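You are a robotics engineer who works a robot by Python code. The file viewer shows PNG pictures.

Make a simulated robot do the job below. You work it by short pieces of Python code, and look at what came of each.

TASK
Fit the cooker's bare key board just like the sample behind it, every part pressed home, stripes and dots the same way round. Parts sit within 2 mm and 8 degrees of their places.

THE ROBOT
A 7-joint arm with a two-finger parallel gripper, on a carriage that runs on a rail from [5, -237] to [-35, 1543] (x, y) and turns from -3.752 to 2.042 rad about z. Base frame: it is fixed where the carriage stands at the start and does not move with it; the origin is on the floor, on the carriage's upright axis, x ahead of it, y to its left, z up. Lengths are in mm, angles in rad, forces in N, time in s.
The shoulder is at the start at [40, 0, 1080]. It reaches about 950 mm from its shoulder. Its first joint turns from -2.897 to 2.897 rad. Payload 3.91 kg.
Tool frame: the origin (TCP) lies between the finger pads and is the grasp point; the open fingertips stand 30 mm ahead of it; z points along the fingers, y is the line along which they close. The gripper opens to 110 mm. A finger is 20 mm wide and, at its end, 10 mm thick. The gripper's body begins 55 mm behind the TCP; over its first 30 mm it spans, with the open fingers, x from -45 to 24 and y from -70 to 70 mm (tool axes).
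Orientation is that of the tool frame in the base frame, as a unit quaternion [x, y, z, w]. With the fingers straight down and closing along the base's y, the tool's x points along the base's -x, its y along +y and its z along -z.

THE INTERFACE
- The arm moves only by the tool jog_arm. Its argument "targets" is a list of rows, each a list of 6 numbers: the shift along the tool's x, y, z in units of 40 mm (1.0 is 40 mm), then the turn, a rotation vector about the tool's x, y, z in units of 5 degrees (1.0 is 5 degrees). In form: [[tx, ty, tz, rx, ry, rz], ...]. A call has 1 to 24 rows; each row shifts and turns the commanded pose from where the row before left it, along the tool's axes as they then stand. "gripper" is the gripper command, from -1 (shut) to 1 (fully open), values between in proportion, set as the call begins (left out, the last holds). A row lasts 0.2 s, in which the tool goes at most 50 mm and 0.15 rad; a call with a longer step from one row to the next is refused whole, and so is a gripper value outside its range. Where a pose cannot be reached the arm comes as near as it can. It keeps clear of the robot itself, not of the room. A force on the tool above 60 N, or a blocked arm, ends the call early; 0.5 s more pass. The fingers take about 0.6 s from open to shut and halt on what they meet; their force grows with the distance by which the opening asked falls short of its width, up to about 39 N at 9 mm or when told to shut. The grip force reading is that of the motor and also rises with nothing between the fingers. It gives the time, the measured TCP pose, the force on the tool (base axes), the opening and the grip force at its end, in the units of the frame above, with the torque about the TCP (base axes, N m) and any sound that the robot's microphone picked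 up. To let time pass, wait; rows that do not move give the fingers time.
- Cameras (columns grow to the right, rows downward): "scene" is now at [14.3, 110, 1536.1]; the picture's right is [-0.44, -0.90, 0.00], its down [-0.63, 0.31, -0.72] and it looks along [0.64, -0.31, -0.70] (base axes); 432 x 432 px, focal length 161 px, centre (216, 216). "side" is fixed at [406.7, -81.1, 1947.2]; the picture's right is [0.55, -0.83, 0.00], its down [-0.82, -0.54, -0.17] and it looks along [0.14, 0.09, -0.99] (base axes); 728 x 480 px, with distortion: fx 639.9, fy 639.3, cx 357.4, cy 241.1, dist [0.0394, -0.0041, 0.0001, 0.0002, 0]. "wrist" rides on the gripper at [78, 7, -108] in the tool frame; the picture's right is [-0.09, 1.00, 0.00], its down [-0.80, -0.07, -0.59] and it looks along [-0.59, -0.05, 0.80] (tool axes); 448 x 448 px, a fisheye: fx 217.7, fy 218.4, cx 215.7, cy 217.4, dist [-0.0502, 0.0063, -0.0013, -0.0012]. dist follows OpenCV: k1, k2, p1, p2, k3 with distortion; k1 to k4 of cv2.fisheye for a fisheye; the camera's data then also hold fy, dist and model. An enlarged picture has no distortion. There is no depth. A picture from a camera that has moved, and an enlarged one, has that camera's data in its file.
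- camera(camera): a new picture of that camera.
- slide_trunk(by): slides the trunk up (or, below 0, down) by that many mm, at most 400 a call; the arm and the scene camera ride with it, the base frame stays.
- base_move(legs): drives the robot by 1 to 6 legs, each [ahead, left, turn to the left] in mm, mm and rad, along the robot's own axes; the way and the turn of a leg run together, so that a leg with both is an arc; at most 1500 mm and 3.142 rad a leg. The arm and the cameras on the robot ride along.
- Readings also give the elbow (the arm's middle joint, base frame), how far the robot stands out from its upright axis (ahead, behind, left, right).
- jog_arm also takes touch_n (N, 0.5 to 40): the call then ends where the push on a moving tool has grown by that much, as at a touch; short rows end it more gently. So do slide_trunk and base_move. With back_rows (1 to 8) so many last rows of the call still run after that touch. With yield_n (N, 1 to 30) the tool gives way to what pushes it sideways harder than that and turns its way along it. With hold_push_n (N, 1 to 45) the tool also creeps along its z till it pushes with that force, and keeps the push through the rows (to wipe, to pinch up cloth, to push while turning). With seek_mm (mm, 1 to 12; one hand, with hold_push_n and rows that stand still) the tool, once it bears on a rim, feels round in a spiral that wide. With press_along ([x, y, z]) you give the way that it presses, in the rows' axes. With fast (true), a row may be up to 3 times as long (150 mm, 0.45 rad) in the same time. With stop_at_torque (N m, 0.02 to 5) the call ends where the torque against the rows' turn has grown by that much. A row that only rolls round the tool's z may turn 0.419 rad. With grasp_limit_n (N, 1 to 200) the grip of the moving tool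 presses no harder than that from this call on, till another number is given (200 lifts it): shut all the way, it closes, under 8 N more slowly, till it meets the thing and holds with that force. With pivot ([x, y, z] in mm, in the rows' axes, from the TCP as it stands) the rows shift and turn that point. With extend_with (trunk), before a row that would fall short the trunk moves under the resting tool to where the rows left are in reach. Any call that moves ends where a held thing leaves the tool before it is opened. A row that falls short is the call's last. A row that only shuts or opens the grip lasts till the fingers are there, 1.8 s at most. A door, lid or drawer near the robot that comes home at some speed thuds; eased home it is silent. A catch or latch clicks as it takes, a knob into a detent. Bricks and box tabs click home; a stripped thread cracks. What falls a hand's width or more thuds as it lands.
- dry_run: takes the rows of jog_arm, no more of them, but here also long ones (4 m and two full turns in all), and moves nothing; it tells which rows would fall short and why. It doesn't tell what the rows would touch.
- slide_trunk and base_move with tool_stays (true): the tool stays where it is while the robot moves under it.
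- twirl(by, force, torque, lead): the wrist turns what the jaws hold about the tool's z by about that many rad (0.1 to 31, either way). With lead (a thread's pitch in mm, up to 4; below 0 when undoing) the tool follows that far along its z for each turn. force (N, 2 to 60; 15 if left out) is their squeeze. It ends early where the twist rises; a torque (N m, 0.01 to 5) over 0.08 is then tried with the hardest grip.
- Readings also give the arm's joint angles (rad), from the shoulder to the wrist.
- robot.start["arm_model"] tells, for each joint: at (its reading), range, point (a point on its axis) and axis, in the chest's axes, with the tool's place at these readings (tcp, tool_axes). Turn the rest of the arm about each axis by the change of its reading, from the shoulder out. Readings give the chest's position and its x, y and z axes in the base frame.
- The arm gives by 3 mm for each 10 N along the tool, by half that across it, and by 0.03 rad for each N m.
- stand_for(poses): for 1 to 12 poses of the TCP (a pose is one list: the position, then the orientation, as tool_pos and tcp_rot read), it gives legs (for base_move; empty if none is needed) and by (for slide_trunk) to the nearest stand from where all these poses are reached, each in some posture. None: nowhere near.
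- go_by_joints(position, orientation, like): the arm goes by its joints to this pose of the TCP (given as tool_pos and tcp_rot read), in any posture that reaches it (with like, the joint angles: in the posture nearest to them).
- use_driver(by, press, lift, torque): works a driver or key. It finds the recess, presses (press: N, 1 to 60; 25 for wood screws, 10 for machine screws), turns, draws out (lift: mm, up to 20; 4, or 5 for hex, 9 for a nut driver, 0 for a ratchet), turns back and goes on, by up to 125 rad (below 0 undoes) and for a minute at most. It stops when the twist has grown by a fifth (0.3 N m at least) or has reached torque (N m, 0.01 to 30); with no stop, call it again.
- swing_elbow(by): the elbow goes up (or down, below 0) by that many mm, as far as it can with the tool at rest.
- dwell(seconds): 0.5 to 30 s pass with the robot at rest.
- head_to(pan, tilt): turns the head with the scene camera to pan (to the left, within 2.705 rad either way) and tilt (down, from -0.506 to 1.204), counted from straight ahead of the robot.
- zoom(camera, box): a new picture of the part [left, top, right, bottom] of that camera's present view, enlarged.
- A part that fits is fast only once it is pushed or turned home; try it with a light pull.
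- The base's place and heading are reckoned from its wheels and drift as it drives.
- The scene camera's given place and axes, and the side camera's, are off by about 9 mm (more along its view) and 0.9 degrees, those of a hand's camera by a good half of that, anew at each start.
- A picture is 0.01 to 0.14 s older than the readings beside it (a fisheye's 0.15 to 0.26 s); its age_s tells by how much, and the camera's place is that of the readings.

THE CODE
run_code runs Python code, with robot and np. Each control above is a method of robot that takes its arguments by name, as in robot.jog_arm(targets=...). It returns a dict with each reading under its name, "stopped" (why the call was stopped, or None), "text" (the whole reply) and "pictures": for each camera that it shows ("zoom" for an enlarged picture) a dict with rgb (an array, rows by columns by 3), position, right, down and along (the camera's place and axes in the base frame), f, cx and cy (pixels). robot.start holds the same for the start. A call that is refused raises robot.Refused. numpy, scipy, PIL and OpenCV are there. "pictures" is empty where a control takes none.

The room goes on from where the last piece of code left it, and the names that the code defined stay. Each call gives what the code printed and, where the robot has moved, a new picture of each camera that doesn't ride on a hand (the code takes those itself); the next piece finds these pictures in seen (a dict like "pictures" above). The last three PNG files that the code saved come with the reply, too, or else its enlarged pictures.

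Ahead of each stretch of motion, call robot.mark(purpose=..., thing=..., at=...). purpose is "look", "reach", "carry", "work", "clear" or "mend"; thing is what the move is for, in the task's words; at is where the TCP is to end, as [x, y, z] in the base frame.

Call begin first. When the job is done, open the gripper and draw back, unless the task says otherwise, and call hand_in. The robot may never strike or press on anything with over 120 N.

Request:
begin()

```text
The code runs in /workdir/runs/start0.
clock: 0.0
tool_pos: [376.0, -201.3, 1228.8]
tcp_rot: [0.0, 1.0, 0.0, 0.0]
ft_force: [-0.4, 0.1, -0.5]
torque: [-0.02, -0.01, 0.0]
gripper_width: 109.8
finger_force: 0.0
joint angles: [0.651, -0.019, 0.108, 1.772, 0.002, 1.391, -0.543]
elbow: [64.3, -13.1, 1463.0]
trunk travel left (down, up): [-525.0, 65.0]
robot x, y, heading: [-1.1, -1.0, -0.002]
stands out: [429.0, 209.0, 1755.0, 449.0]
chest position: [0.3, 1.2, 1080.6]
chest axes: [[1.0, 0.0, 0.0], [0.0, 1.0, 0.0], [0.0, 0.0, 1.0]]
head pan, tilt: [-0.456, 0.773]
at 0 s; pictures: scene, side
```

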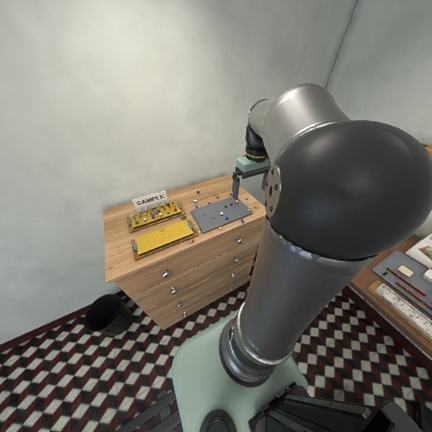

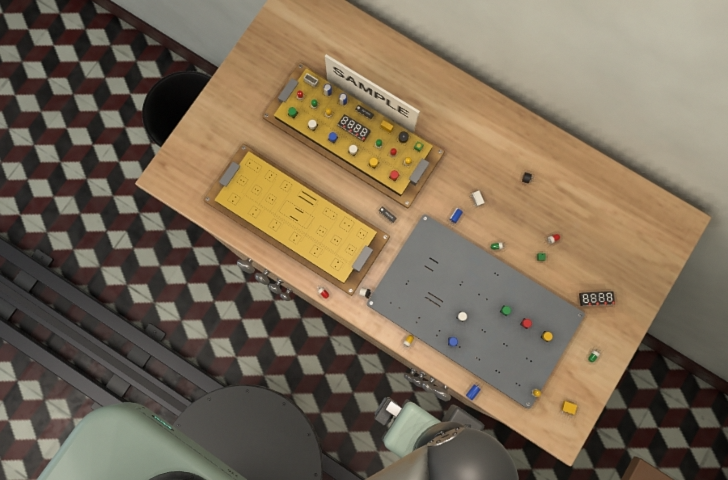

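```python
from PIL import Image
import json
def save(im,name):
    Image.fromarray(np.asarray(im).astype(np.uint8)).save(name)
print({k:(v if k not in('pictures',) else None) for k,v in robot.start.items()})
print({k:{kk:vv for kk,vv in v.items() if kk!='rgb'} for k,v in robot.start['pictures'].items()})
z1=robot.zoom(camera='side',box=[255,40,455,215])
z2=robot.zoom(camera='side',box=[200,135,400,305])
z3=robot.zoom(camera='side',box=[360,160,620,430])
for z in (z1,z2,z3):
    p=z['pictures']['zoom']; print(p['rgb'].shape,{k:v for k,v in p.items() if k!='rgb'})
```

```text
{'stopped': None, 'text': 'clock: 0.0\ntool_pos: [376.0, -201.3, 1228.8]\ntcp_rot: [0.0, 1.0, 0.0, 0.0]\nft_force: [-0.4, 0.1, -0.5]\ntorque: [-0.02, -0.01, 0.0]\ngripper_width: 109.8\nfinger_force: 0.0\njoint angles: [0.651, -0.019, 0.108, 1.772, 0.002, 1.391, -0.543]\nelbow: [64.3, -13.1, 1463.0]\ntrunk travel left (down, up): [-525.0, 65.0]\nrobot x, y, heading: [-1.1, -1.0, -0.002]\nstands out: [429.0, 209.0, 1755.0, 449.0]\nchest position: [0.3, 1.2, 1080.6]\nchest axes: [[1.0, 0.0, 0.0], [0.0, 1.0, 0.0], [0.0, 0.0, 1.0]]\nhead pan, tilt: [-0.456, 0.773]', 'clock': 0.0, 'tool_pos': [376.0, -201.3, 1228.8], 'tcp_rot': [0.0, 1.0, 0.0, 0.0], 'ft_force': [-0.4, 0.1, -0.5], 'torque': [-0.02, -0.01, 0.0], 'gripper_width': 109.8, 'finger_force': 0.0, 'joint angles': [0.651, -0.019, 0.108, 1.772, 0.002, 1.391, -0.543], 'elbow': [64.3, -13.1, 1463.0], 'trunk travel left (down, up)': [-525.0, 65.0], 'robot x, y, heading': [-1.1, -1.0, -0.002], 'stands out': [429.0, 209.0, 1755.0, 449.0], 'chest position': [0.3, 1.2, 1080.6], 'chest axes': [[1.0, 0.0, 0.0], [0.0, 1.0, 0.0], [0.0, 0.0, 1.0]], 'head pan, tilt': [-0.456, 0.773], 'pictures': None, 'arm_model': {'at': [0.65066, -0.0199, 0.10786, 1.77133, 0.00209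, 1.39015, -0.54332], 'range': [[-2.86234, 2.86234], [-1.46608, 2.05949], [-2.56563, 2.56563], [0.03491, 2.56563], [-2.86234, 2.86234], [-2.00713, 2.00713], [-3.00197, 3.00197]], 'point': [[40.0, 0.0, -160.0], [40.0, 0.0, 0.0], [38.2, 1.4, 114.0], [66.3, -14.9, 380.7], [169.2, -76.9, 397.2], [375.3, -201.4, 353.2], [375.3, -201.4, 283.2]], 'axis': [[0.0, 0.0, -1.0], [0.6057, 0.7957, 0.0], [-0.0159, 0.0121, 0.9998], [0.5166, 0.8563, -0.0022], [0.8421, -0.5085, -0.1796], [0.5169, 0.8561, -0.0001], [0.0, -0.0001, -1.0]], 'slides': [False, False, False, False, False, False, False], 'tcp': [375.3, -201.4, 148.2], 'tool_axes': [[-1.0, -0.0001, 0.0], [-0.0001, 1.0, -0.0001], [0.0, -0.0001, -1.0]]}}
{'scene': {'position': array([  14.3,  110. , 1536.1]), 'right': array([-0.4393, -0.8984,  0.    ]), 'down': array([-0.628 ,  0.3071, -0.7151]), 'along': array([ 0.6424, -0.3141, -0.699 ]), 'f': 160.9, 'cx': 216.0, 'cy': 216.0, 'age_s': 0.038}, 'wrist': {'position': array([ 296.1, -194.3, 1336. ]), 'right': array([8.640e-02, 9.962e-01, 3.000e-04]), 'down': array([ 0.8019, -0.0697,  0.5934]), 'along': array([ 0.5913, -0.051 , -0.8049]), 'f': 217.7, 'cx': 215.7, 'cy': 217.4, 'fy': 218.4, 'dist': array([-0.0502,  0.0063, -0.0013, -0.0012]), 'model': 'fisheye', 'age_s': 0.18}, 'side': {'position': array([ 406.7,  -81.1, 1947.2]), 'right': array([ 0.5511, -0.8344,  0.    ]), 'down': array([-0.8225, -0.5432, -0.1682]), 'along': array([ 0.1404,  0.0927, -0.9857]), 'f': 639.9, 'cx': 357.4, 'cy': 241.1, 'fy': 639.3, 'dist': array([ 0.0394, -0.0041,  0.0001,  0.0002,  0.    ]), 'model': 'radial', 'age_s': 0.029}}
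(479, 728, 3) {'position': array([ 406.7,  -81.1, 1947.2]), 'right': array([ 0.5511, -0.8344,  0.    ]), 'down': array([-0.8225, -0.5432, -0.1682]), 'along': array([ 0.1404,  0.0927, -0.9857]), 'f': 1756.5, 'cx': 370.5, 'cy': 550.4, 'age_s': 0.029}
(479, 728, 3) {'position': array([ 406.7,  -81.1, 1947.2]), 'right': array([ 0.5511, -0.8344,  0.    ]), 'down': array([-0.8225, -0.5432, -0.1682]), 'along': array([ 0.1404,  0.0927, -0.9857]), 'f': 1802.4, 'cx': 525.1, 'cy': 298.8, 'age_s': 0.029}
(479, 728, 3) {'position': array([ 406.7,  -81.1, 1947.2]), 'right': array([ 0.5511, -0.8344,  0.    ]), 'down': array([-0.8225, -0.5432, -0.1682]), 'along': array([ 0.1404,  0.0927, -0.9857]), 'f': 1136.9, 'cx': 129.9, 'cy': 144.1, 'age_s': 0.029}
at 0 s; pictures: 002_zoom.png, 003_zoom.png, 004_zoom.png
```

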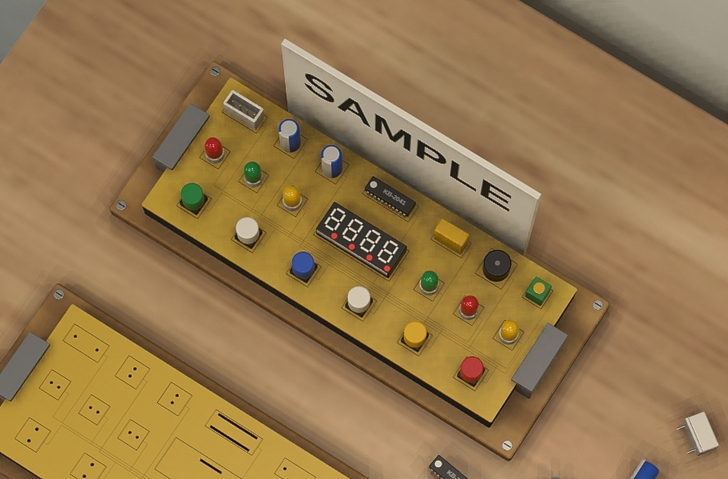

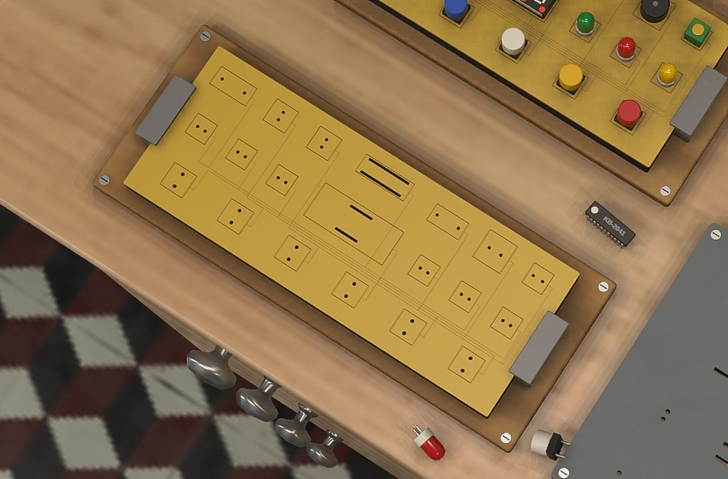

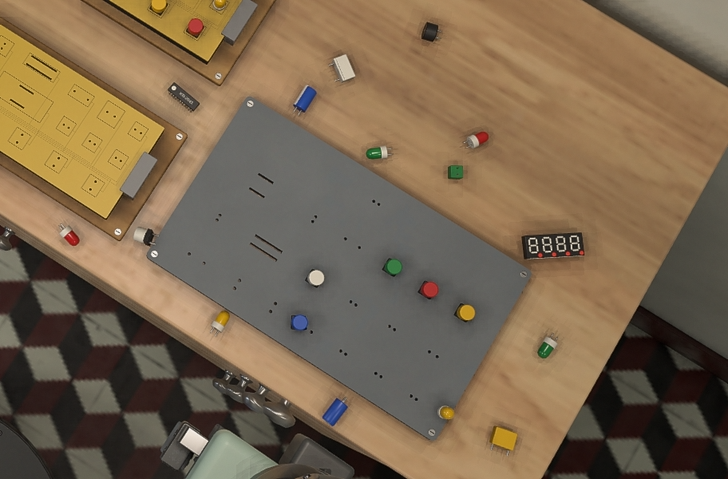

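```python
Z={}
def zoom(name,cam,box):
    z=robot.zoom(camera=cam,box=box)['pictures']['zoom']; Z[name]=z; return z
zoom('s1','side',[270,60,391,140])
zoom('s2','side',[320,105,441,185])
zoom('s3','side',[330,130,451,210])
```

```text
at 0 s; pictures: 005_zoom.png, 006_zoom.png, 007_zoom.png
```

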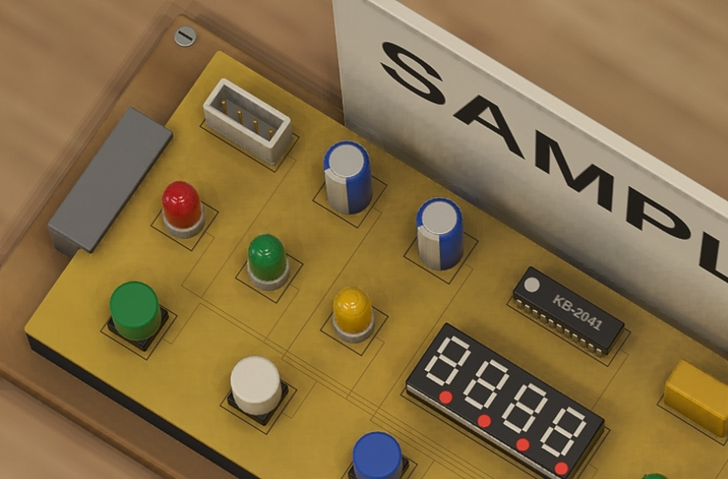

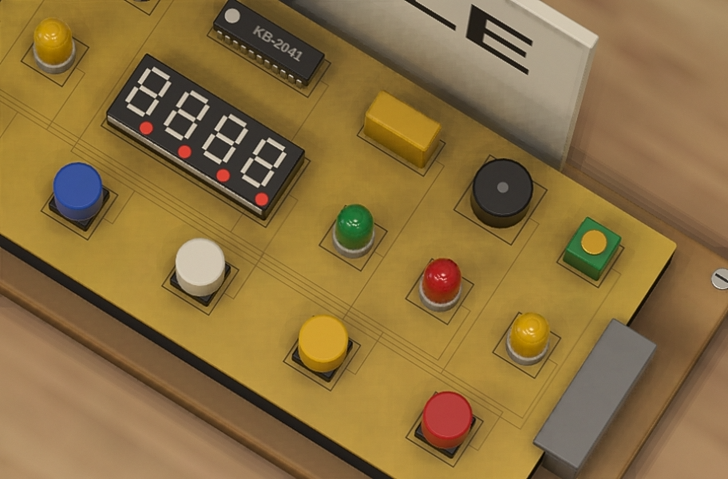

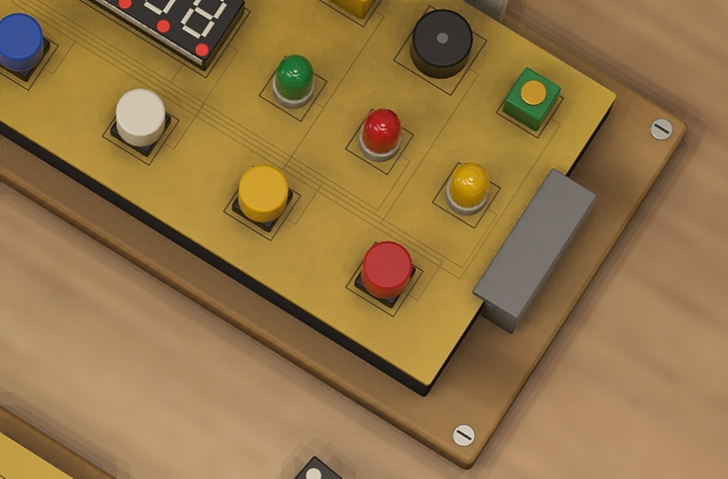

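```python
zoom('b1','side',[205,140,326,220])
zoom('b2','side',[255,180,376,260])
zoom('b3','side',[280,215,401,295])
```

```text
at 0 s; pictures: 008_zoom.png, 009_zoom.png, 010_zoom.png
```

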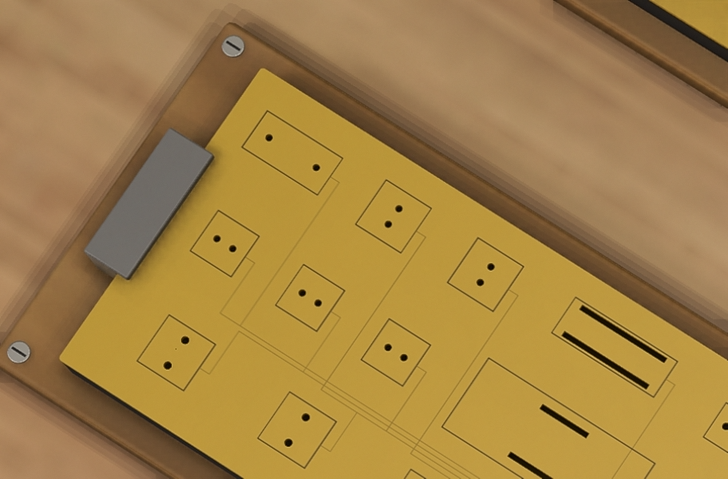

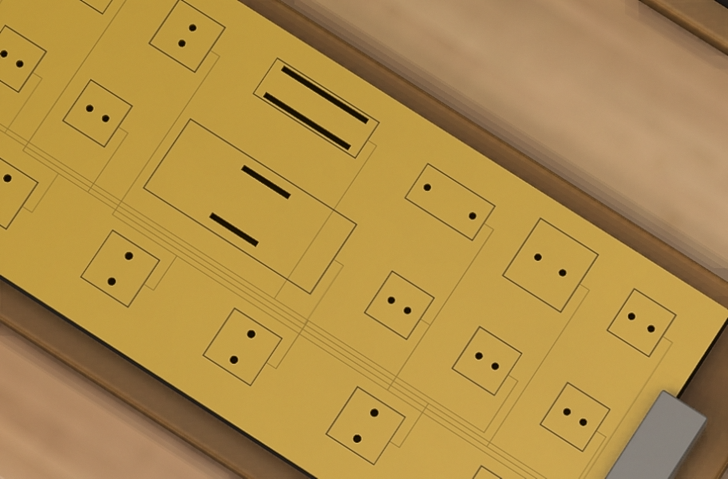

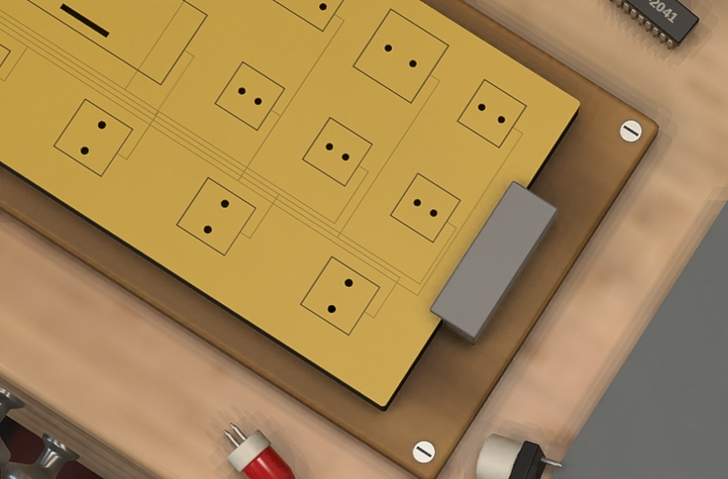

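```python
zoom('p1','side',[375,160,496,240])
zoom('p2','side',[470,165,591,245])
zoom('p3','side',[490,230,621,316])
```

```text
at 0 s; pictures: 011_zoom.png, 012_zoom.png, 013_zoom.png
```

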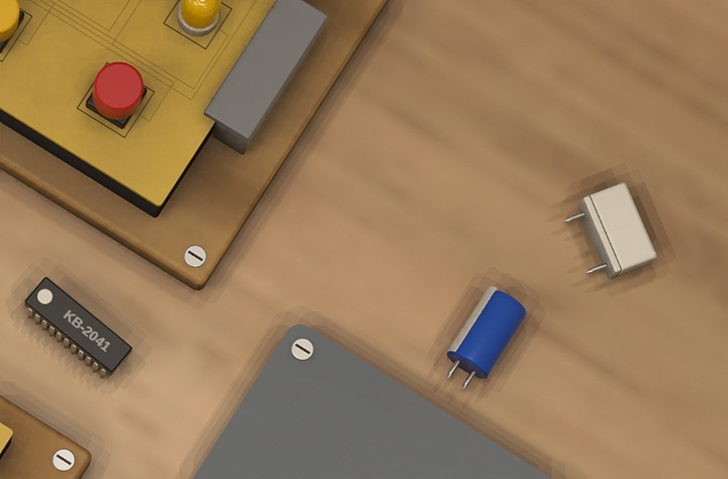

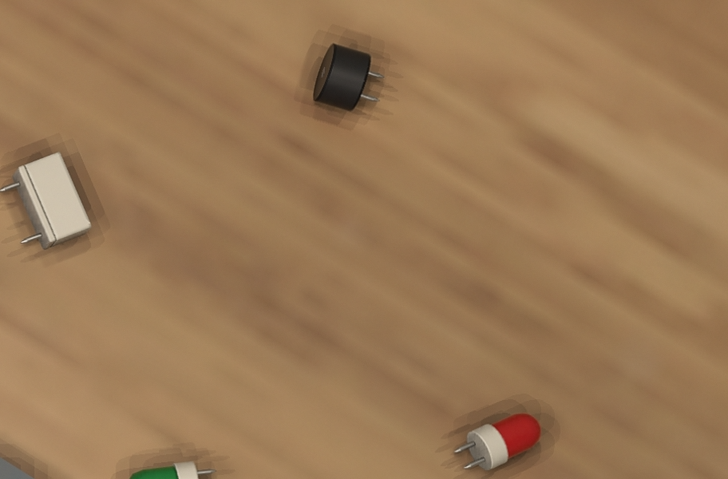

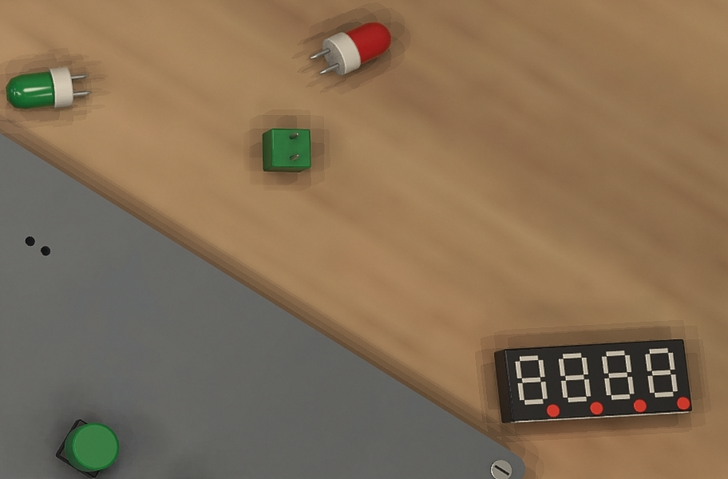

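```python
zoom('p4','side',[310,275,431,355])
zoom('p5','side',[440,290,561,370])
zoom('p6','side',[460,340,611,425])
```

```text
at 0 s; pictures: 014_zoom.png, 015_zoom.png, 016_zoom.png
```

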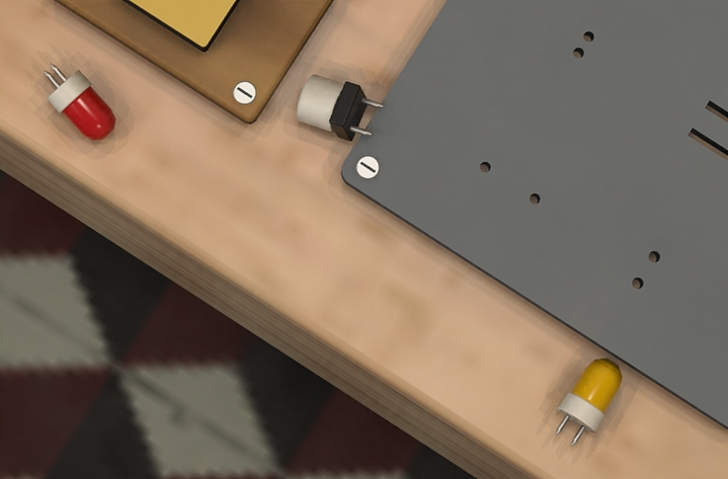

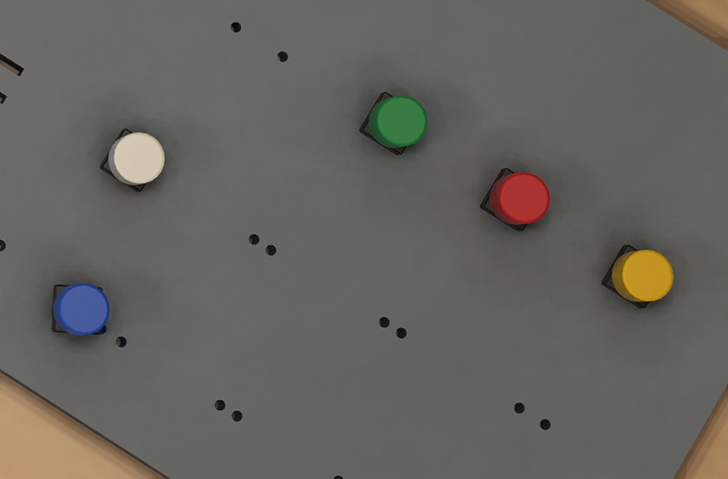

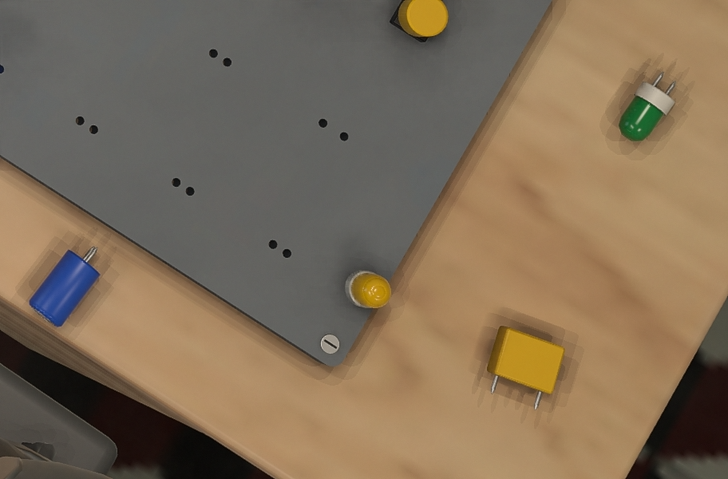

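```python
import time
w=robot.camera(camera='wrist')['pictures']['wrist']; Z['w0']=w
print({k:v for k,v in w.items() if k!='rgb'})
save(np.array(Image.fromarray(w['rgb']).resize((896,896),Image.LANCZOS)),'w0.png')
z=zoom('sc1','scene',[215,120,305,210]); save(z['rgb'],'sc1.png')
z=zoom('sc2','scene',[120,170,270,270]); save(z['rgb'],'sc2.png')
```

```text
{'position': array([ 296.1, -194.3, 1336. ]), 'right': array([8.640e-02, 9.962e-01, 3.000e-04]), 'down': array([ 0.8019, -0.0697,  0.5934]), 'along': array([ 0.5913, -0.051 , -0.8049]), 'f': 217.7, 'cx': 215.7, 'cy': 217.4, 'fy': 218.4, 'dist': array([-0.0502,  0.0063, -0.0013, -0.0012]), 'model': 'fisheye', 'age_s': 0.18}
at 0 s; pictures: w0.png, sc1.png, sc2.png
```

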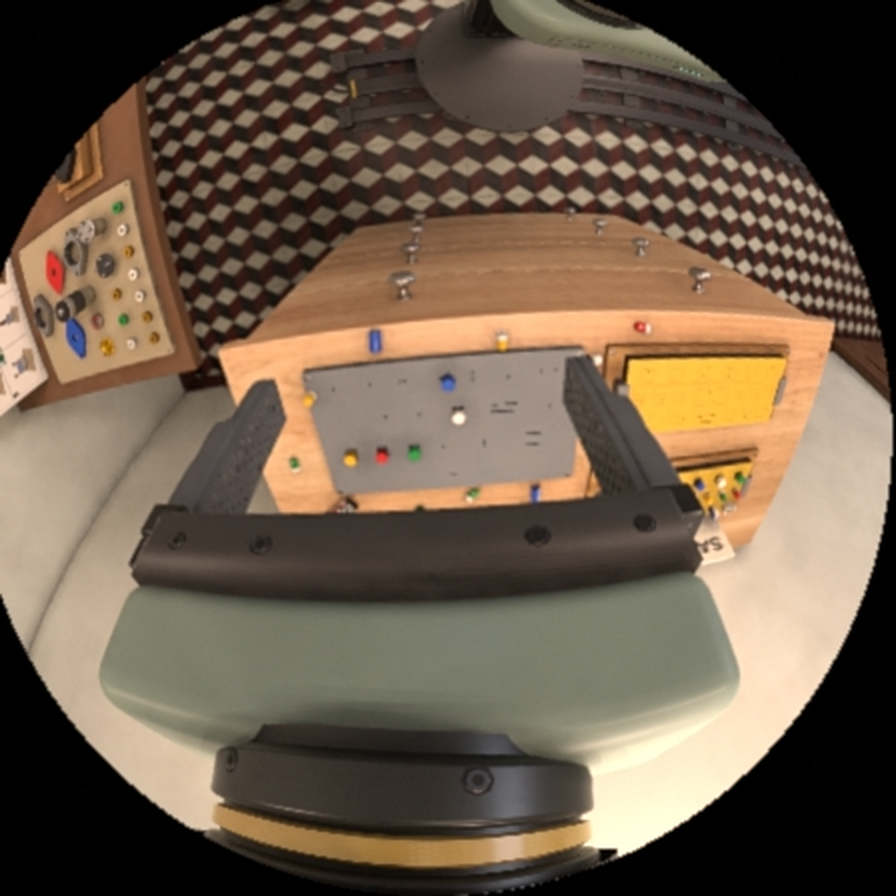

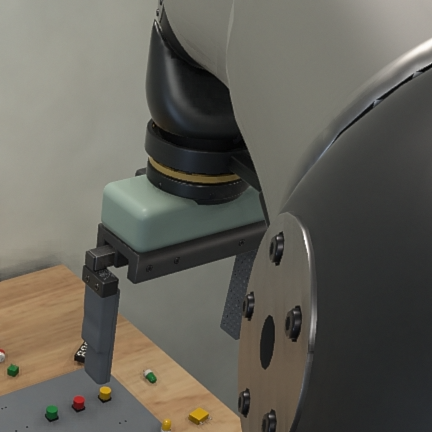

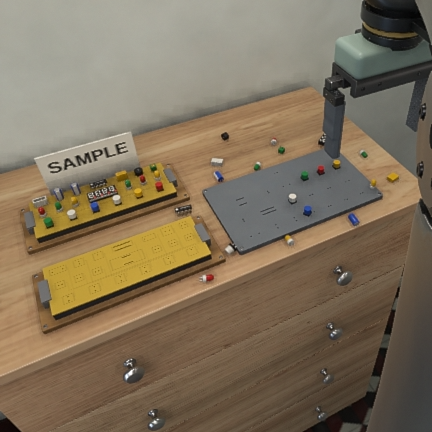

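```python
zoom('w_board','wrist',[295,155,405,235])
zoom('w_hold1','wrist',[140,160,230,250])
zoom('w_hold2','wrist',[215,160,305,250])
for k in ('w_board','w_hold1','w_hold2'):
    print(k,Z[k]['rgb'].shape,{a:v for a,v in Z[k].items() if a!='rgb'})
for k in ('s1','b1','p1'):
    print(k,Z[k]['rgb'].shape,{a:v for a,v in Z[k].items() if a!='rgb'})
```

```text
w_board (448, 448, 3) {'position': array([ 296.1, -194.3, 1336. ]), 'right': array([8.640e-02, 9.962e-01, 3.000e-04]), 'down': array([ 0.8019, -0.0697,  0.5934]), 'along': array([ 0.5913, -0.051 , -0.8049]), 'f': 466.6, 'cx': -179.7, 'cy': 299.3, 'age_s': 0.18}
w_hold1 (448, 448, 3) {'position': array([ 296.1, -194.3, 1336. ]), 'right': array([8.640e-02, 9.962e-01, 3.000e-04]), 'down': array([ 0.8019, -0.0697,  0.5934]), 'along': array([ 0.5913, -0.051 , -0.8049]), 'f': 1011.8, 'cx': 379.6, 'cy': 287.3, 'age_s': 0.18}
w_hold2 (448, 448, 3) {'position': array([ 296.1, -194.3, 1336. ]), 'right': array([8.640e-02, 9.962e-01, 3.000e-04]), 'down': array([ 0.8019, -0.0697,  0.5934]), 'along': array([ 0.5913, -0.051 , -0.8049]), 'f': 983.8, 'cx': 2.9, 'cy': 286.8, 'age_s': 0.18}
s1 (479, 728, 3) {'position': array([ 406.7,  -81.1, 1947.2]), 'right': array([ 0.5511, -0.8344,  0.    ]), 'down': array([-0.8225, -0.5432, -0.1682]), 'along': array([ 0.1404,  0.0927, -0.9857]), 'f': 3845.9, 'cx': 525.2, 'cy': 1085.9, 'age_s': 0.029}
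b1 (479, 728, 3) {'position': array([ 406.7,  -81.1, 1947.2]), 'right': array([ 0.5511, -0.8344,  0.    ]), 'down': array([-0.8225, -0.5432, -0.1682]), 'along': array([ 0.1404,  0.0927, -0.9857]), 'f': 3830.3, 'cx': 912.9, 'cy': 605.0, 'age_s': 0.029}
p1 (479, 728, 3) {'position': array([ 406.7,  -81.1, 1947.2]), 'right': array([ 0.5511, -0.8344,  0.    ]), 'down': array([-0.8225, -0.5432, -0.1682]), 'along': array([ 0.1404,  0.0927, -0.9857]), 'f': 3830.3, 'cx': -102.8, 'cy': 485.6, 'age_s': 0.029}
at 0 s; pictures: 020_zoom.png, 021_zoom.png, 022_zoom.png
```

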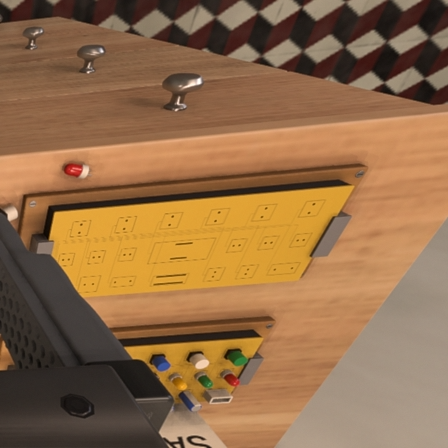

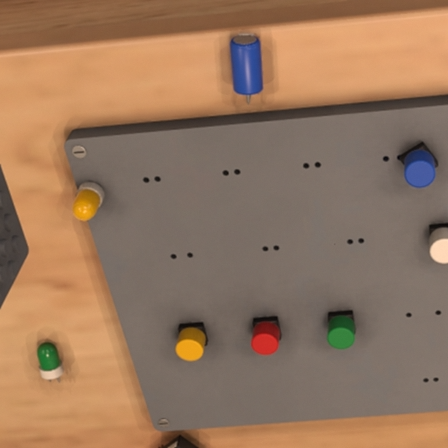

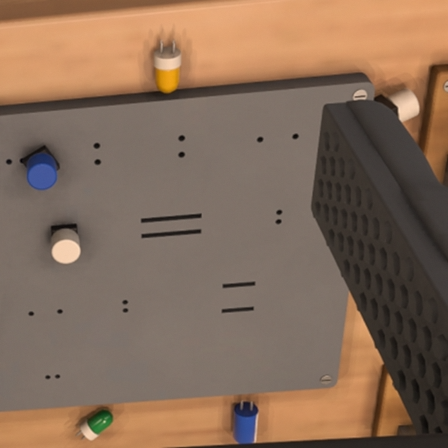

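```python
import cv2
from scipy.spatial.transform import Rotation as Rot
from scipy.optimize import least_squares
def camR(p):
    M=np.array([p['right'],p['down'],p['along']],float).T
    U,S,Vt=np.linalg.svd(M); return U@Vt
def ray0(p,u,v):
    d=camR(p)@np.array([(u-p['cx'])/p['f'],(v-p['cy'])/p['f'],1.]); return np.array(p['position'],float),d/np.linalg.norm(d)
def tri(rays):
    A=np.zeros((3,3));b=np.zeros(3)
    for o,d in rays:
        M=np.eye(3)-np.outer(d,d);A+=M;b+=M@o
    P=np.linalg.solve(A,b)
    return P,[np.linalg.norm(np.cross(P-o,d)) for o,d in rays]
np.set_printoptions(precision=2,suppress=True,linewidth=160)
pairs={'hs_fr':[('p6',330,344),('w_hold1',79.5,151.5)],
'hs_br':[('p3',501,469),('w_hold1',164,422)],
'hs_fl':[('p4',367,167),('w_hold2',360,95)],
'hs_bl':[('p1',302,349),('w_hold2',326,379)],
'bs_fr':[('b3',424,452),('w_board',33,204)],
'bs_fl':[('b1',19,352),('w_board',360,173)],
'key_r':[('b3',340,296),('w_board',79,228)],
'key_g':[('b1',176.5,353),('w_board',312,208)],
'ykeytop':[('p5',648,276),('w_hold1',190,346)],
'wkeytop':[('p5',139,158),('w_hold2',66,250)],
'bkeytop':[('p5',83,309),('w_hold2',42,175)],
}
for k,v in pairs.items():
    print(k,*tri([ray0(Z[a],u,w) for a,u,w in v]))
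```

```text
hs_fr [ 480.49 -331.11  979.58] [np.float64(0.94292246592491), np.float64(0.9429224659249293)]
hs_br [ 637.2  -331.47  971.63] [np.float64(0.33976596531219083), np.float64(0.3397659653124414)]
hs_fl [479.88 -62.05 968.71] [np.float64(3.6714988320864563), np.float64(3.6714988320865345)]
hs_bl [635.66 -59.64 968.37] [np.float64(2.6910479071461704), np.float64(2.691047907146154)]
bs_fr [478.91 -25.57 968.15] [np.float64(3.9449386707491922), np.float64(3.944938670749166)]
bs_fl [477.3  244.39 960.02] [np.float64(4.140680239173832), np.float64(4.140680239173917)]
key_r [499.98  13.72 977.54] [np.float64(4.230982896239828), np.float64(4.230982896239897)]
key_g [498.5  204.71 975.4 ] [np.float64(4.138048242903985), np.float64(4.138048242904069)]
ykeytop [ 580.35 -305.28  983.65] [np.float64(0.4153188770783222), np.float64(0.4153188770784314)]
wkeytop [ 535.46 -186.1   985.94] [np.float64(1.6998993937252804), np.float64(1.699899393725248)]
bkeytop [ 495.96 -193.94  988.83] [np.float64(1.807878814593843), np.float64(1.8078788145938463)]
at 0 s; pictures: none, as the robot has not moved
```

```python
zoom('wfL','wrist',[75,175,165,265])
zoom('wfR','wrist',[270,165,360,255])
zoom('sg','side',[370,385,515,480])
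```

```text
at 0 s; pictures: 023_zoom.png, 024_zoom.png, 025_zoom.png
```

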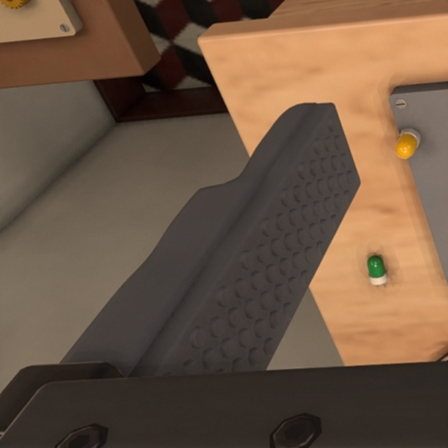

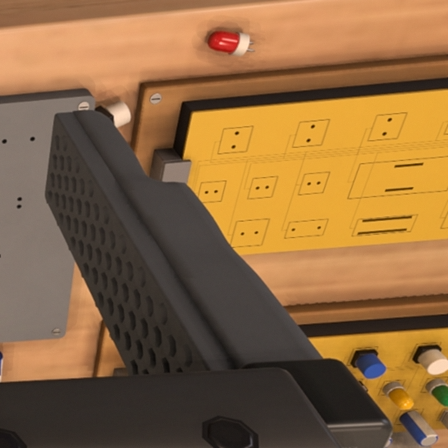

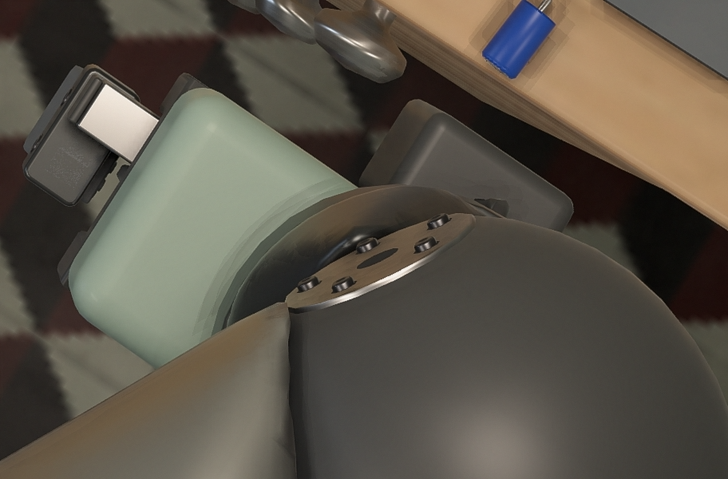

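```python
def proj0(p,P):
    q=camR(p).T@(np.array(P,float)-p['position']); return np.array([p['f']*q[0]/q[2]+p['cx'],p['f']*q[1]/q[2]+p['cy']])
tp=np.array(robot.start['tool_pos']);tR=Rot.from_quat(robot.start['tcp_rot']).as_matrix()
for k,s in (('wfL',-1),('wfR',1)):
    for x in (10,-10):
        print(k,x,proj0(Z[k],tp+tR@np.array([x,s*54.9,30])))
print('cam in tool',tR.T@(Z['wfL']['position']-tp)); print(tR.T@camR(Z['wfL']))
def crop(p,u,v,r=30,s=8):
    im=Image.fromarray(p['rgb']).crop((int(u-r),int(v-r),int(u+r),int(v+r))).resize((2*r*s,2*r*s),Image.BICUBIC); return np.array(im)
zoom('wfL2','wrist',[105,178,165,238]); zoom('wfR2','wrist',[265,165,325,225])
a=np.hstack([Z['wfL2']['rgb'],Z['wfR2']['rgb']]); 
a=np.clip(255*(a/255.)**0.6,0,255)
save(cv2.resize(a,None,fx=2,fy=2,interpolation=cv2.INTER_CUBIC).clip(0,255),'a.png')
for k in ('wfL2','wfR2'): print({a:v for a,v in Z[k].items() if a in('f','cx','cy')})
```

```text
wfL 10 [350.14 102.4 ]
wfL -10 [378.94 187.43]
wfR 10 [ 81.29 108.24]
wfR -10 [ 69.05 196.93]
cam in tool [  79.9    7.  -107.2]
[[-0.09 -0.8  -0.59]
 [ 1.   -0.07 -0.05]
 [-0.   -0.59  0.8 ]]
{'f': 1330.1, 'cx': 764.1, 'cy': 289.3}
{'f': 1312.9, 'cx': -303.2, 'cy': 377.9}
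at 0 s; pictures: a.png
```

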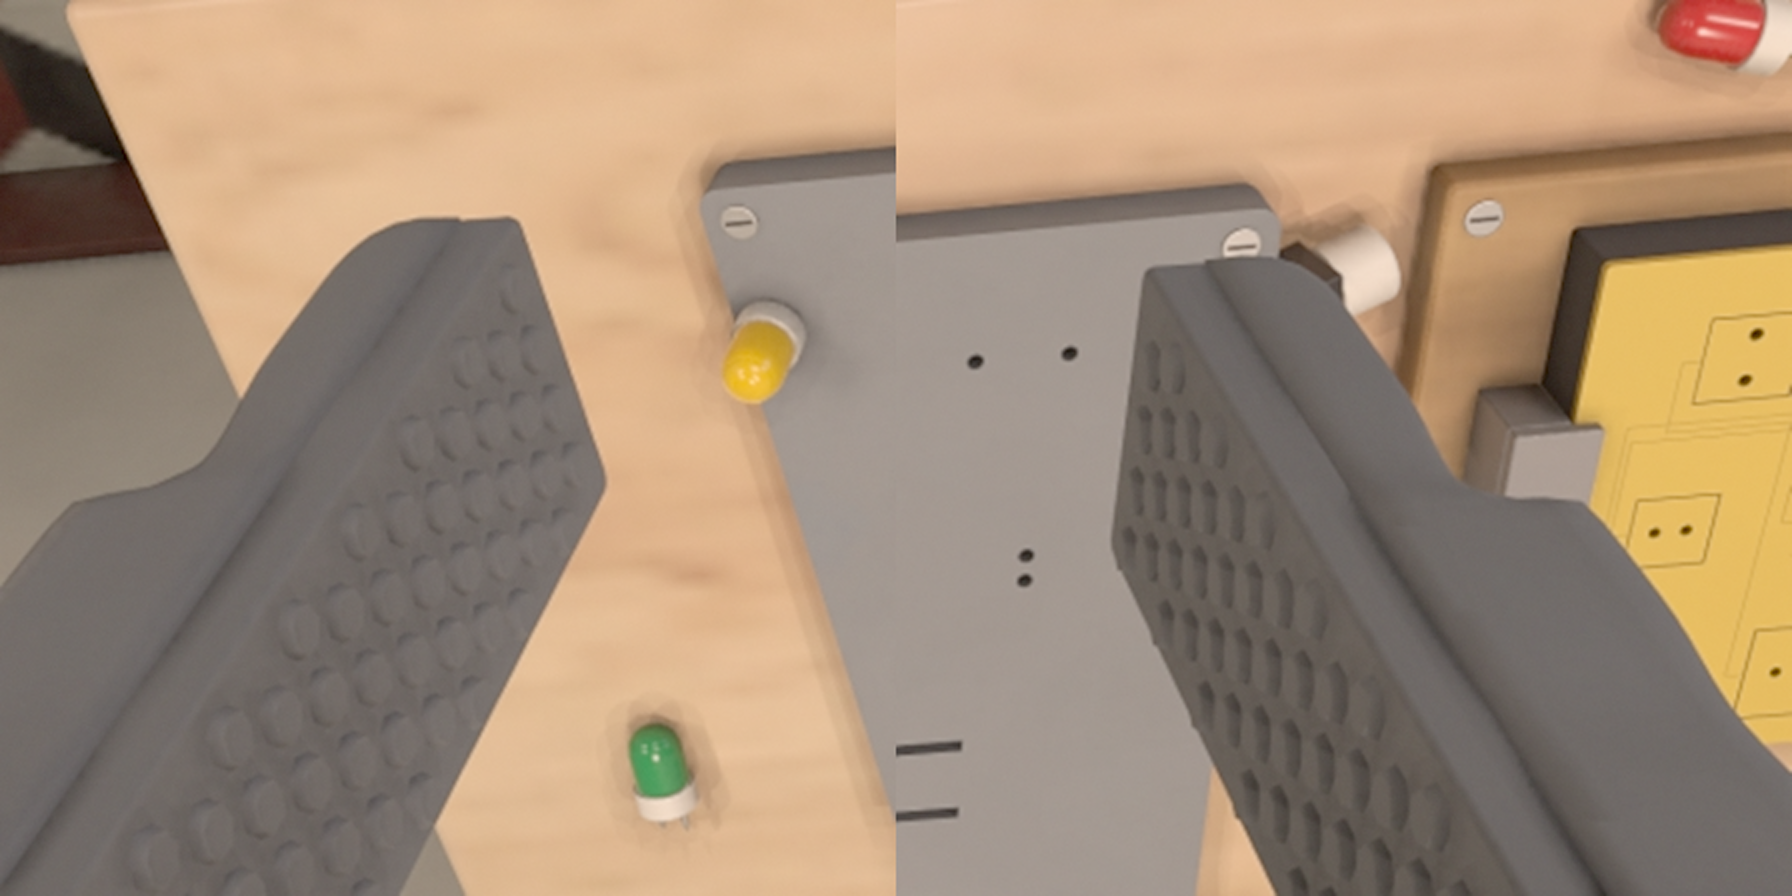

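```python
from scipy import ndimage as ndi
def holes(p,rpx,thr=0.45):
    g=p['rgb'].astype(np.float32)[...,:2].mean(2)
    k=int(rpx*3.5)|1; k=max(k,7)
    bg=cv2.morphologyEx(cv2.GaussianBlur(g,(0,0),0.8),cv2.MORPH_CLOSE,cv2.getStructuringElement(cv2.MORPH_ELLIPSE,(k,k)))
    d=1-g/np.maximum(bg,1)
    lab,n=ndi.label(d>thr); out=[]
    for i,sl in enumerate(ndi.find_objects(lab)):
        m=lab[sl]==i+1; A=m.sum()
        if A<0.3*np.pi*rpx**2 or A>2.2*np.pi*rpx**2: continue
        h,w=m.shape
        if max(h,w)>3.2*rpx+1 or A<0.55*h*w: continue
        y0,y1,x0,x1=sl[0].start-2,sl[0].stop+2,sl[1].start-2,sl[1].stop+2
        if y0<0 or x0<0 or y1>g.shape[0] or x1>g.shape[1]: continue
        mm=ndi.binary_dilation(lab[y0:y1,x0:x1]==i+1,iterations=1)
        ww=np.clip(d[y0:y1,x0:x1]-0.12,0,thr+0.02-0.12)*mm
        yy,xx=np.mgrid[y0:y1,x0:x1]
        out.append(((ww*xx).sum()/ww.sum()+.5,(ww*yy).sum()/ww.sum()+.5,A))
    return np.array(out).reshape(-1,3)
def onplane(o,d,z): return o+d*(z-o[2])/d[2]
SB=['b1','b2','b3']; 
zoom('b4','side',[235,195,356,275])
zoom('h1','side',[365,215,486,295]);zoom('h2','side',[365,270,486,350]);zoom('h3','side',[440,250,561,330]);zoom('h4','side',[440,325,561,405]);zoom('h5','side',[480,290,601,370])
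def collect(keys,z,rpx):
    pts=[]
    for k in keys:
        for u,v,A in holes(Z[k],rpx):
            P=onplane(*ray0(Z[k],u,v),z); n=((u-Z[k]['cx'])/Z[k]['f'],(v-Z[k]['cy'])/Z[k]['f'])
            for q in pts:
                if np.linalg.norm(q['P']-P)<1.5: q['n'].append(n); break
            else: pts.append({'P':P,'n':[n],'A':A})
    return pts
BH=collect(['b1','b2','b3','b4'],975,3.8); HH=collect(['h1','h2','h3','h4','h5','p4','p5'],968,4.8)
BH=[q for q in BH if 485<q['P'][0]<585 and -10<q['P'][1]<230]
HH=[q for q in HH if 485<q['P'][0]<630 and -325<q['P'][1]<-70]
for L in (BH,HH):
    L.sort(key=lambda q:(round(q['P'][0]/30),-q['P'][1]))
    for q in L: print(q['P'],q['A'],len(q['n']),np.std(q['n'],0)*3840)
    print(len(L))
save(Z['h1']['rgb'],'a.png');save(Z['h2']['rgb'],'b.png');save(Z['h4']['rgb'],'c.png')
```

```text
[491.04 207.02 975.  ] 46.0 1 [0. 0.]
[491.51 168.99 975.  ] 47.0 2 [0.02 0.09]
[491.97 130.92 975.  ] 48.0 2 [0.09 0.01]
[492.42  92.94 975.  ] 51.0 3 [0.06 0.1 ]
[492.88  54.96 975.  ] 48.0 3 [0.03 0.12]
[493.31  16.91 975.  ] 50.0 2 [0.07 0.23]
[499.04 207.14 975.  ] 46.0 2 [0.01 0.08]
[499.53 169.1  975.  ] 45.0 3 [0.01 0.11]
[499.95 131.05 975.  ] 50.0 2 [0.09 0.05]
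[500.44  93.06 975.  ] 50.0 3 [0.04 0.13]
[500.89  55.05 975.  ] 50.0 3 [0.05 0.16]
[501.31  17.01 975.  ] 51.0 2 [0.04 0.2 ]
[525.93 215.94 975.  ] 34.0 1 [0. 0.]
[525.99 210.95 975.  ] 37.0 1 [0. 0.]
[526.25 188.91 975.  ] 37.0 1 [0. 0.]
[526.3  183.91 975.  ] 34.0 2 [0.   0.04]
[553.83 180.73 975.  ] 36.0 1 [0. 0.]
[526.6 161.9 975. ] 38.0 3 [0.01 0.12]
[526.65 156.92 975.  ] 37.0 3 [0.04 0.09]
[554.19 151.75 975.  ] 39.0 2 [0.02 0.12]
[527.69  67.85 975.  ] 38.0 3 [0.05 0.03]
[527.76  62.88 975.  ] 37.0 3 [0.05 0.08]
[528.04  40.88 975.  ] 39.0 3 [0.09 0.06]
[528.09  35.88 975.  ] 39.0 3 [0.04 0.04]
[528.39  13.89 975.  ] 39.0 3 [0.07 0.08]
[528.43   8.92 975.  ] 39.0 3 [0.04 0.11]
[555.87 220.29 975.  ] 34.0 1 [0. 0.]
[556.04 205.29 975.  ] 38.0 1 [0. 0.]
[558.84 180.81 975.  ] 34.0 1 [0. 0.]
[559.2  151.81 975.  ] 34.0 2 [0.03 0.14]
[557.55  76.74 975.  ] 38.0 2 [0.04 0.03]
[557.74  62.73 975.  ] 39.0 3 [0.08 0.05]
[557.98  42.54 975.  ] 39.0 3 [0.04 0.03]
[558.09  34.95 975.  ] 39.0 3 [0.03 0.01]
[558.33  13.77 975.  ] 37.0 2 [0.05 0.06]
[558.42   7.78 975.  ] 39.0 2 [0.02 0.08]
36
[ 491.68 -168.85  968.  ] 62.0 1 [0. 0.]
[ 499.57 -168.74  968.  ] 63.0 1 [0. 0.]
[ 495.93 -206.98  968.  ] 70.0 3 [0.29 0.07]
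[ 496.21 -235.98  968.  ] 79.0 2 [0.01 0.07]
[ 496.27 -240.93  968.  ] 83.0 2 [0.04 0.06]
[ 496.63 -270.57  968.  ] 86.0 1 [0. 0.]
[ 496.69 -275.51  968.  ] 83.0 1 [0. 0.]
[ 497.04 -305.11  968.  ] 85.0 1 [0. 0.]
[ 497.09 -310.05  968.  ] 89.0 1 [0. 0.]
[537.28 -88.27 968.  ] 51.0 1 [0. 0.]
[ 536.09 -221.51  968.  ] 76.0 4 [0.09 0.05]
[ 536.15 -226.46  968.  ] 77.0 4 [0.06 0.09]
[ 536.56 -259.75  968.  ] 79.0 3 [0.01 0.1 ]
[ 536.6  -264.69  968.  ] 85.0 3 [0.07 0.12]
[ 537.03 -299.08  968.  ] 84.0 3 [0.06 0.12]
[ 537.13 -306.6   968.  ] 84.0 3 [0.03 0.11]
[ 581.52 -158.04  968.  ] 68.0 3 [0.1  0.05]
[ 576.56 -158.1   968.  ] 67.0 3 [0.11 0.07]
[ 579.36 -189.5   968.  ] 76.0 3 [0.07 0.03]
[ 579.55 -203.4   968.  ] 74.0 3 [0.06 0.02]
[ 620.62 -192.95  968.  ] 77.0 1 [0. 0.]
[ 620.67 -197.91  968.  ] 80.0 1 [0. 0.]
22
at 0 s; pictures: a.png, b.png, c.png
```

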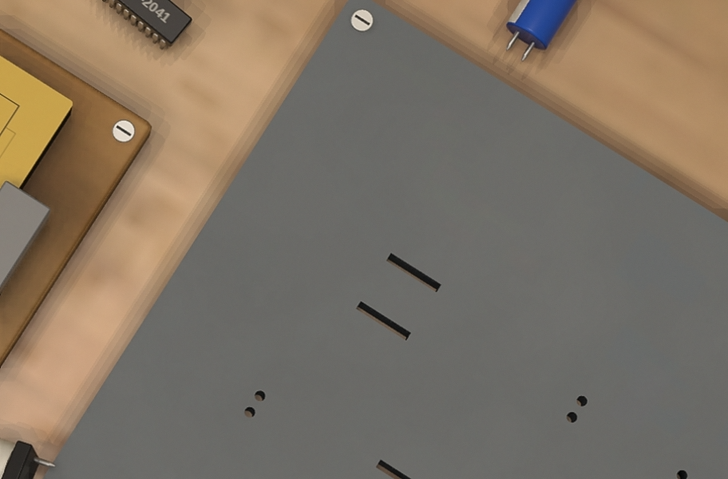

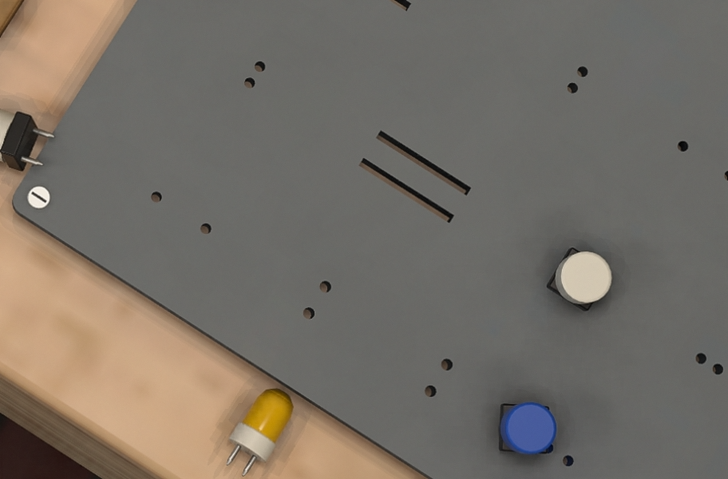

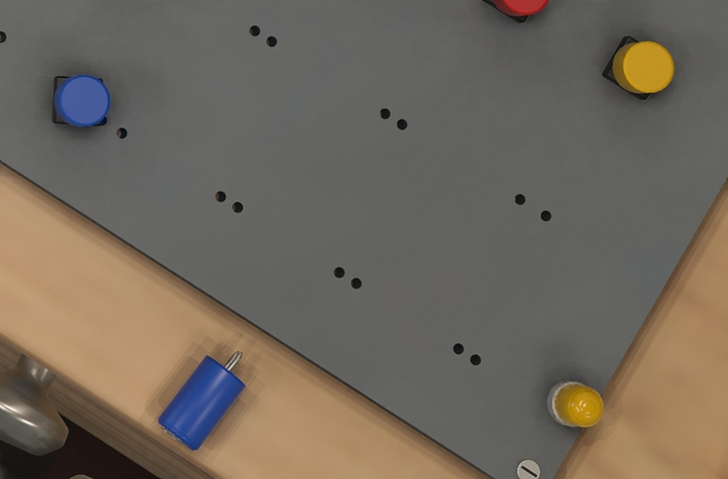

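```python
from PIL import ImageDraw
S0=robot.start['pictures']['side']
def side_px(P):
    q=camR(S0).T@(np.array(P,float)-S0['position']); x,y=q[0]/q[2],q[1]/q[2]; r2=x*x+y*y; k=1+0.0394*r2-0.0041*r2*r2
    return np.array([639.9*x*k+357.4,639.3*y*k+241.1])
def side_zoom_at(P,w=110,name='tmp'):
    u,v=side_px(P); h=w*480/728
    return zoom(name,'side',[int(u-w/2),int(v-h/2),int(u+w/2),int(v+h/2)])
def rectify(p,c,z,half=22,s=10,pos=None,R=None,label=''):
    n=int(2*half*s); jj,ii=np.meshgrid(np.arange(n)+.5,np.arange(n)+.5)
    X=c[0]+half-ii/s; Y=c[1]+half-jj/s
    P=np.stack([X,Y,np.full_like(X,z)],-1)
    pos=p['position'] if pos is None else pos; R=camR(p) if R is None else R
    q=(P-pos)@R
    mu=(p['f']*q[...,0]/q[...,2]+p['cx']-.5).astype(np.float32); mv=(p['f']*q[...,1]/q[...,2]+p['cy']-.5).astype(np.float32)
    im=Image.fromarray(cv2.remap(p['rgb'],mu,mv,cv2.INTER_CUBIC)); d=ImageDraw.Draw(im)
    for t in range(-int(half//5)*5,int(half)+1,5):
        a=(half+t)*s; L=10 if t%10==0 else 5
        d.line([a,0,a,L],fill=(0,0,0)); d.line([0,a,L,a],fill=(0,0,0))
    d.text((14,14),f'{label} c={np.round(c[:2],1)} z={z}',fill=(0,0,0))
    return np.array(im)
def tile(ims,nc):
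    h=max(i.shape[0] for i in ims);w=max(i.shape[1] for i in ims)
    ims=[np.pad(i,((0,h-i.shape[0]),(0,w-i.shape[1]),(0,0))) for i in ims]
    while len(ims)%nc: ims.append(np.zeros_like(ims[0]))
    return np.vstack([np.hstack(ims[i:i+nc]) for i in range(0,len(ims),nc)])
rough={'conn':(478,198),'cap1':(456,215),'buz':(527,178),'ledR1':(553,239),'ledG1':(497,246),'trim':(541,257),'disp':(597,298),'ledG2':(594,356),'film':(569,408),'ledY2':(536,393),'cap2':(473,392),'ledY1':(408,341),'keyW2':(365,293),'ledR2':(324,293),'ic':(387,214),'keyB':(453,341)}
ims=[]
for k,(u,v) in rough.items():
    p=zoom('n_'+k,'side',[u-55,v-36,u+55,v+37])
    x=(u-357.4)/639.9;y=(v-241.1)/639.3;r2=x*x+y*y;kk=1+0.0394*r2
    d=camR(S0)@np.array([x/kk,y/kk,1]);P=onplane(S0['position'],d,966)
    ims.append(rectify(p,np.round(P[:2]),966,half=22 if k!='disp' else 30,s=10 if k!='disp' else 7.3,label=k))
save(tile(ims[:8],4),'a.png');save(tile(ims[8:],4),'b.png')
```

```text
at 0 s; pictures: a.png, b.png
```

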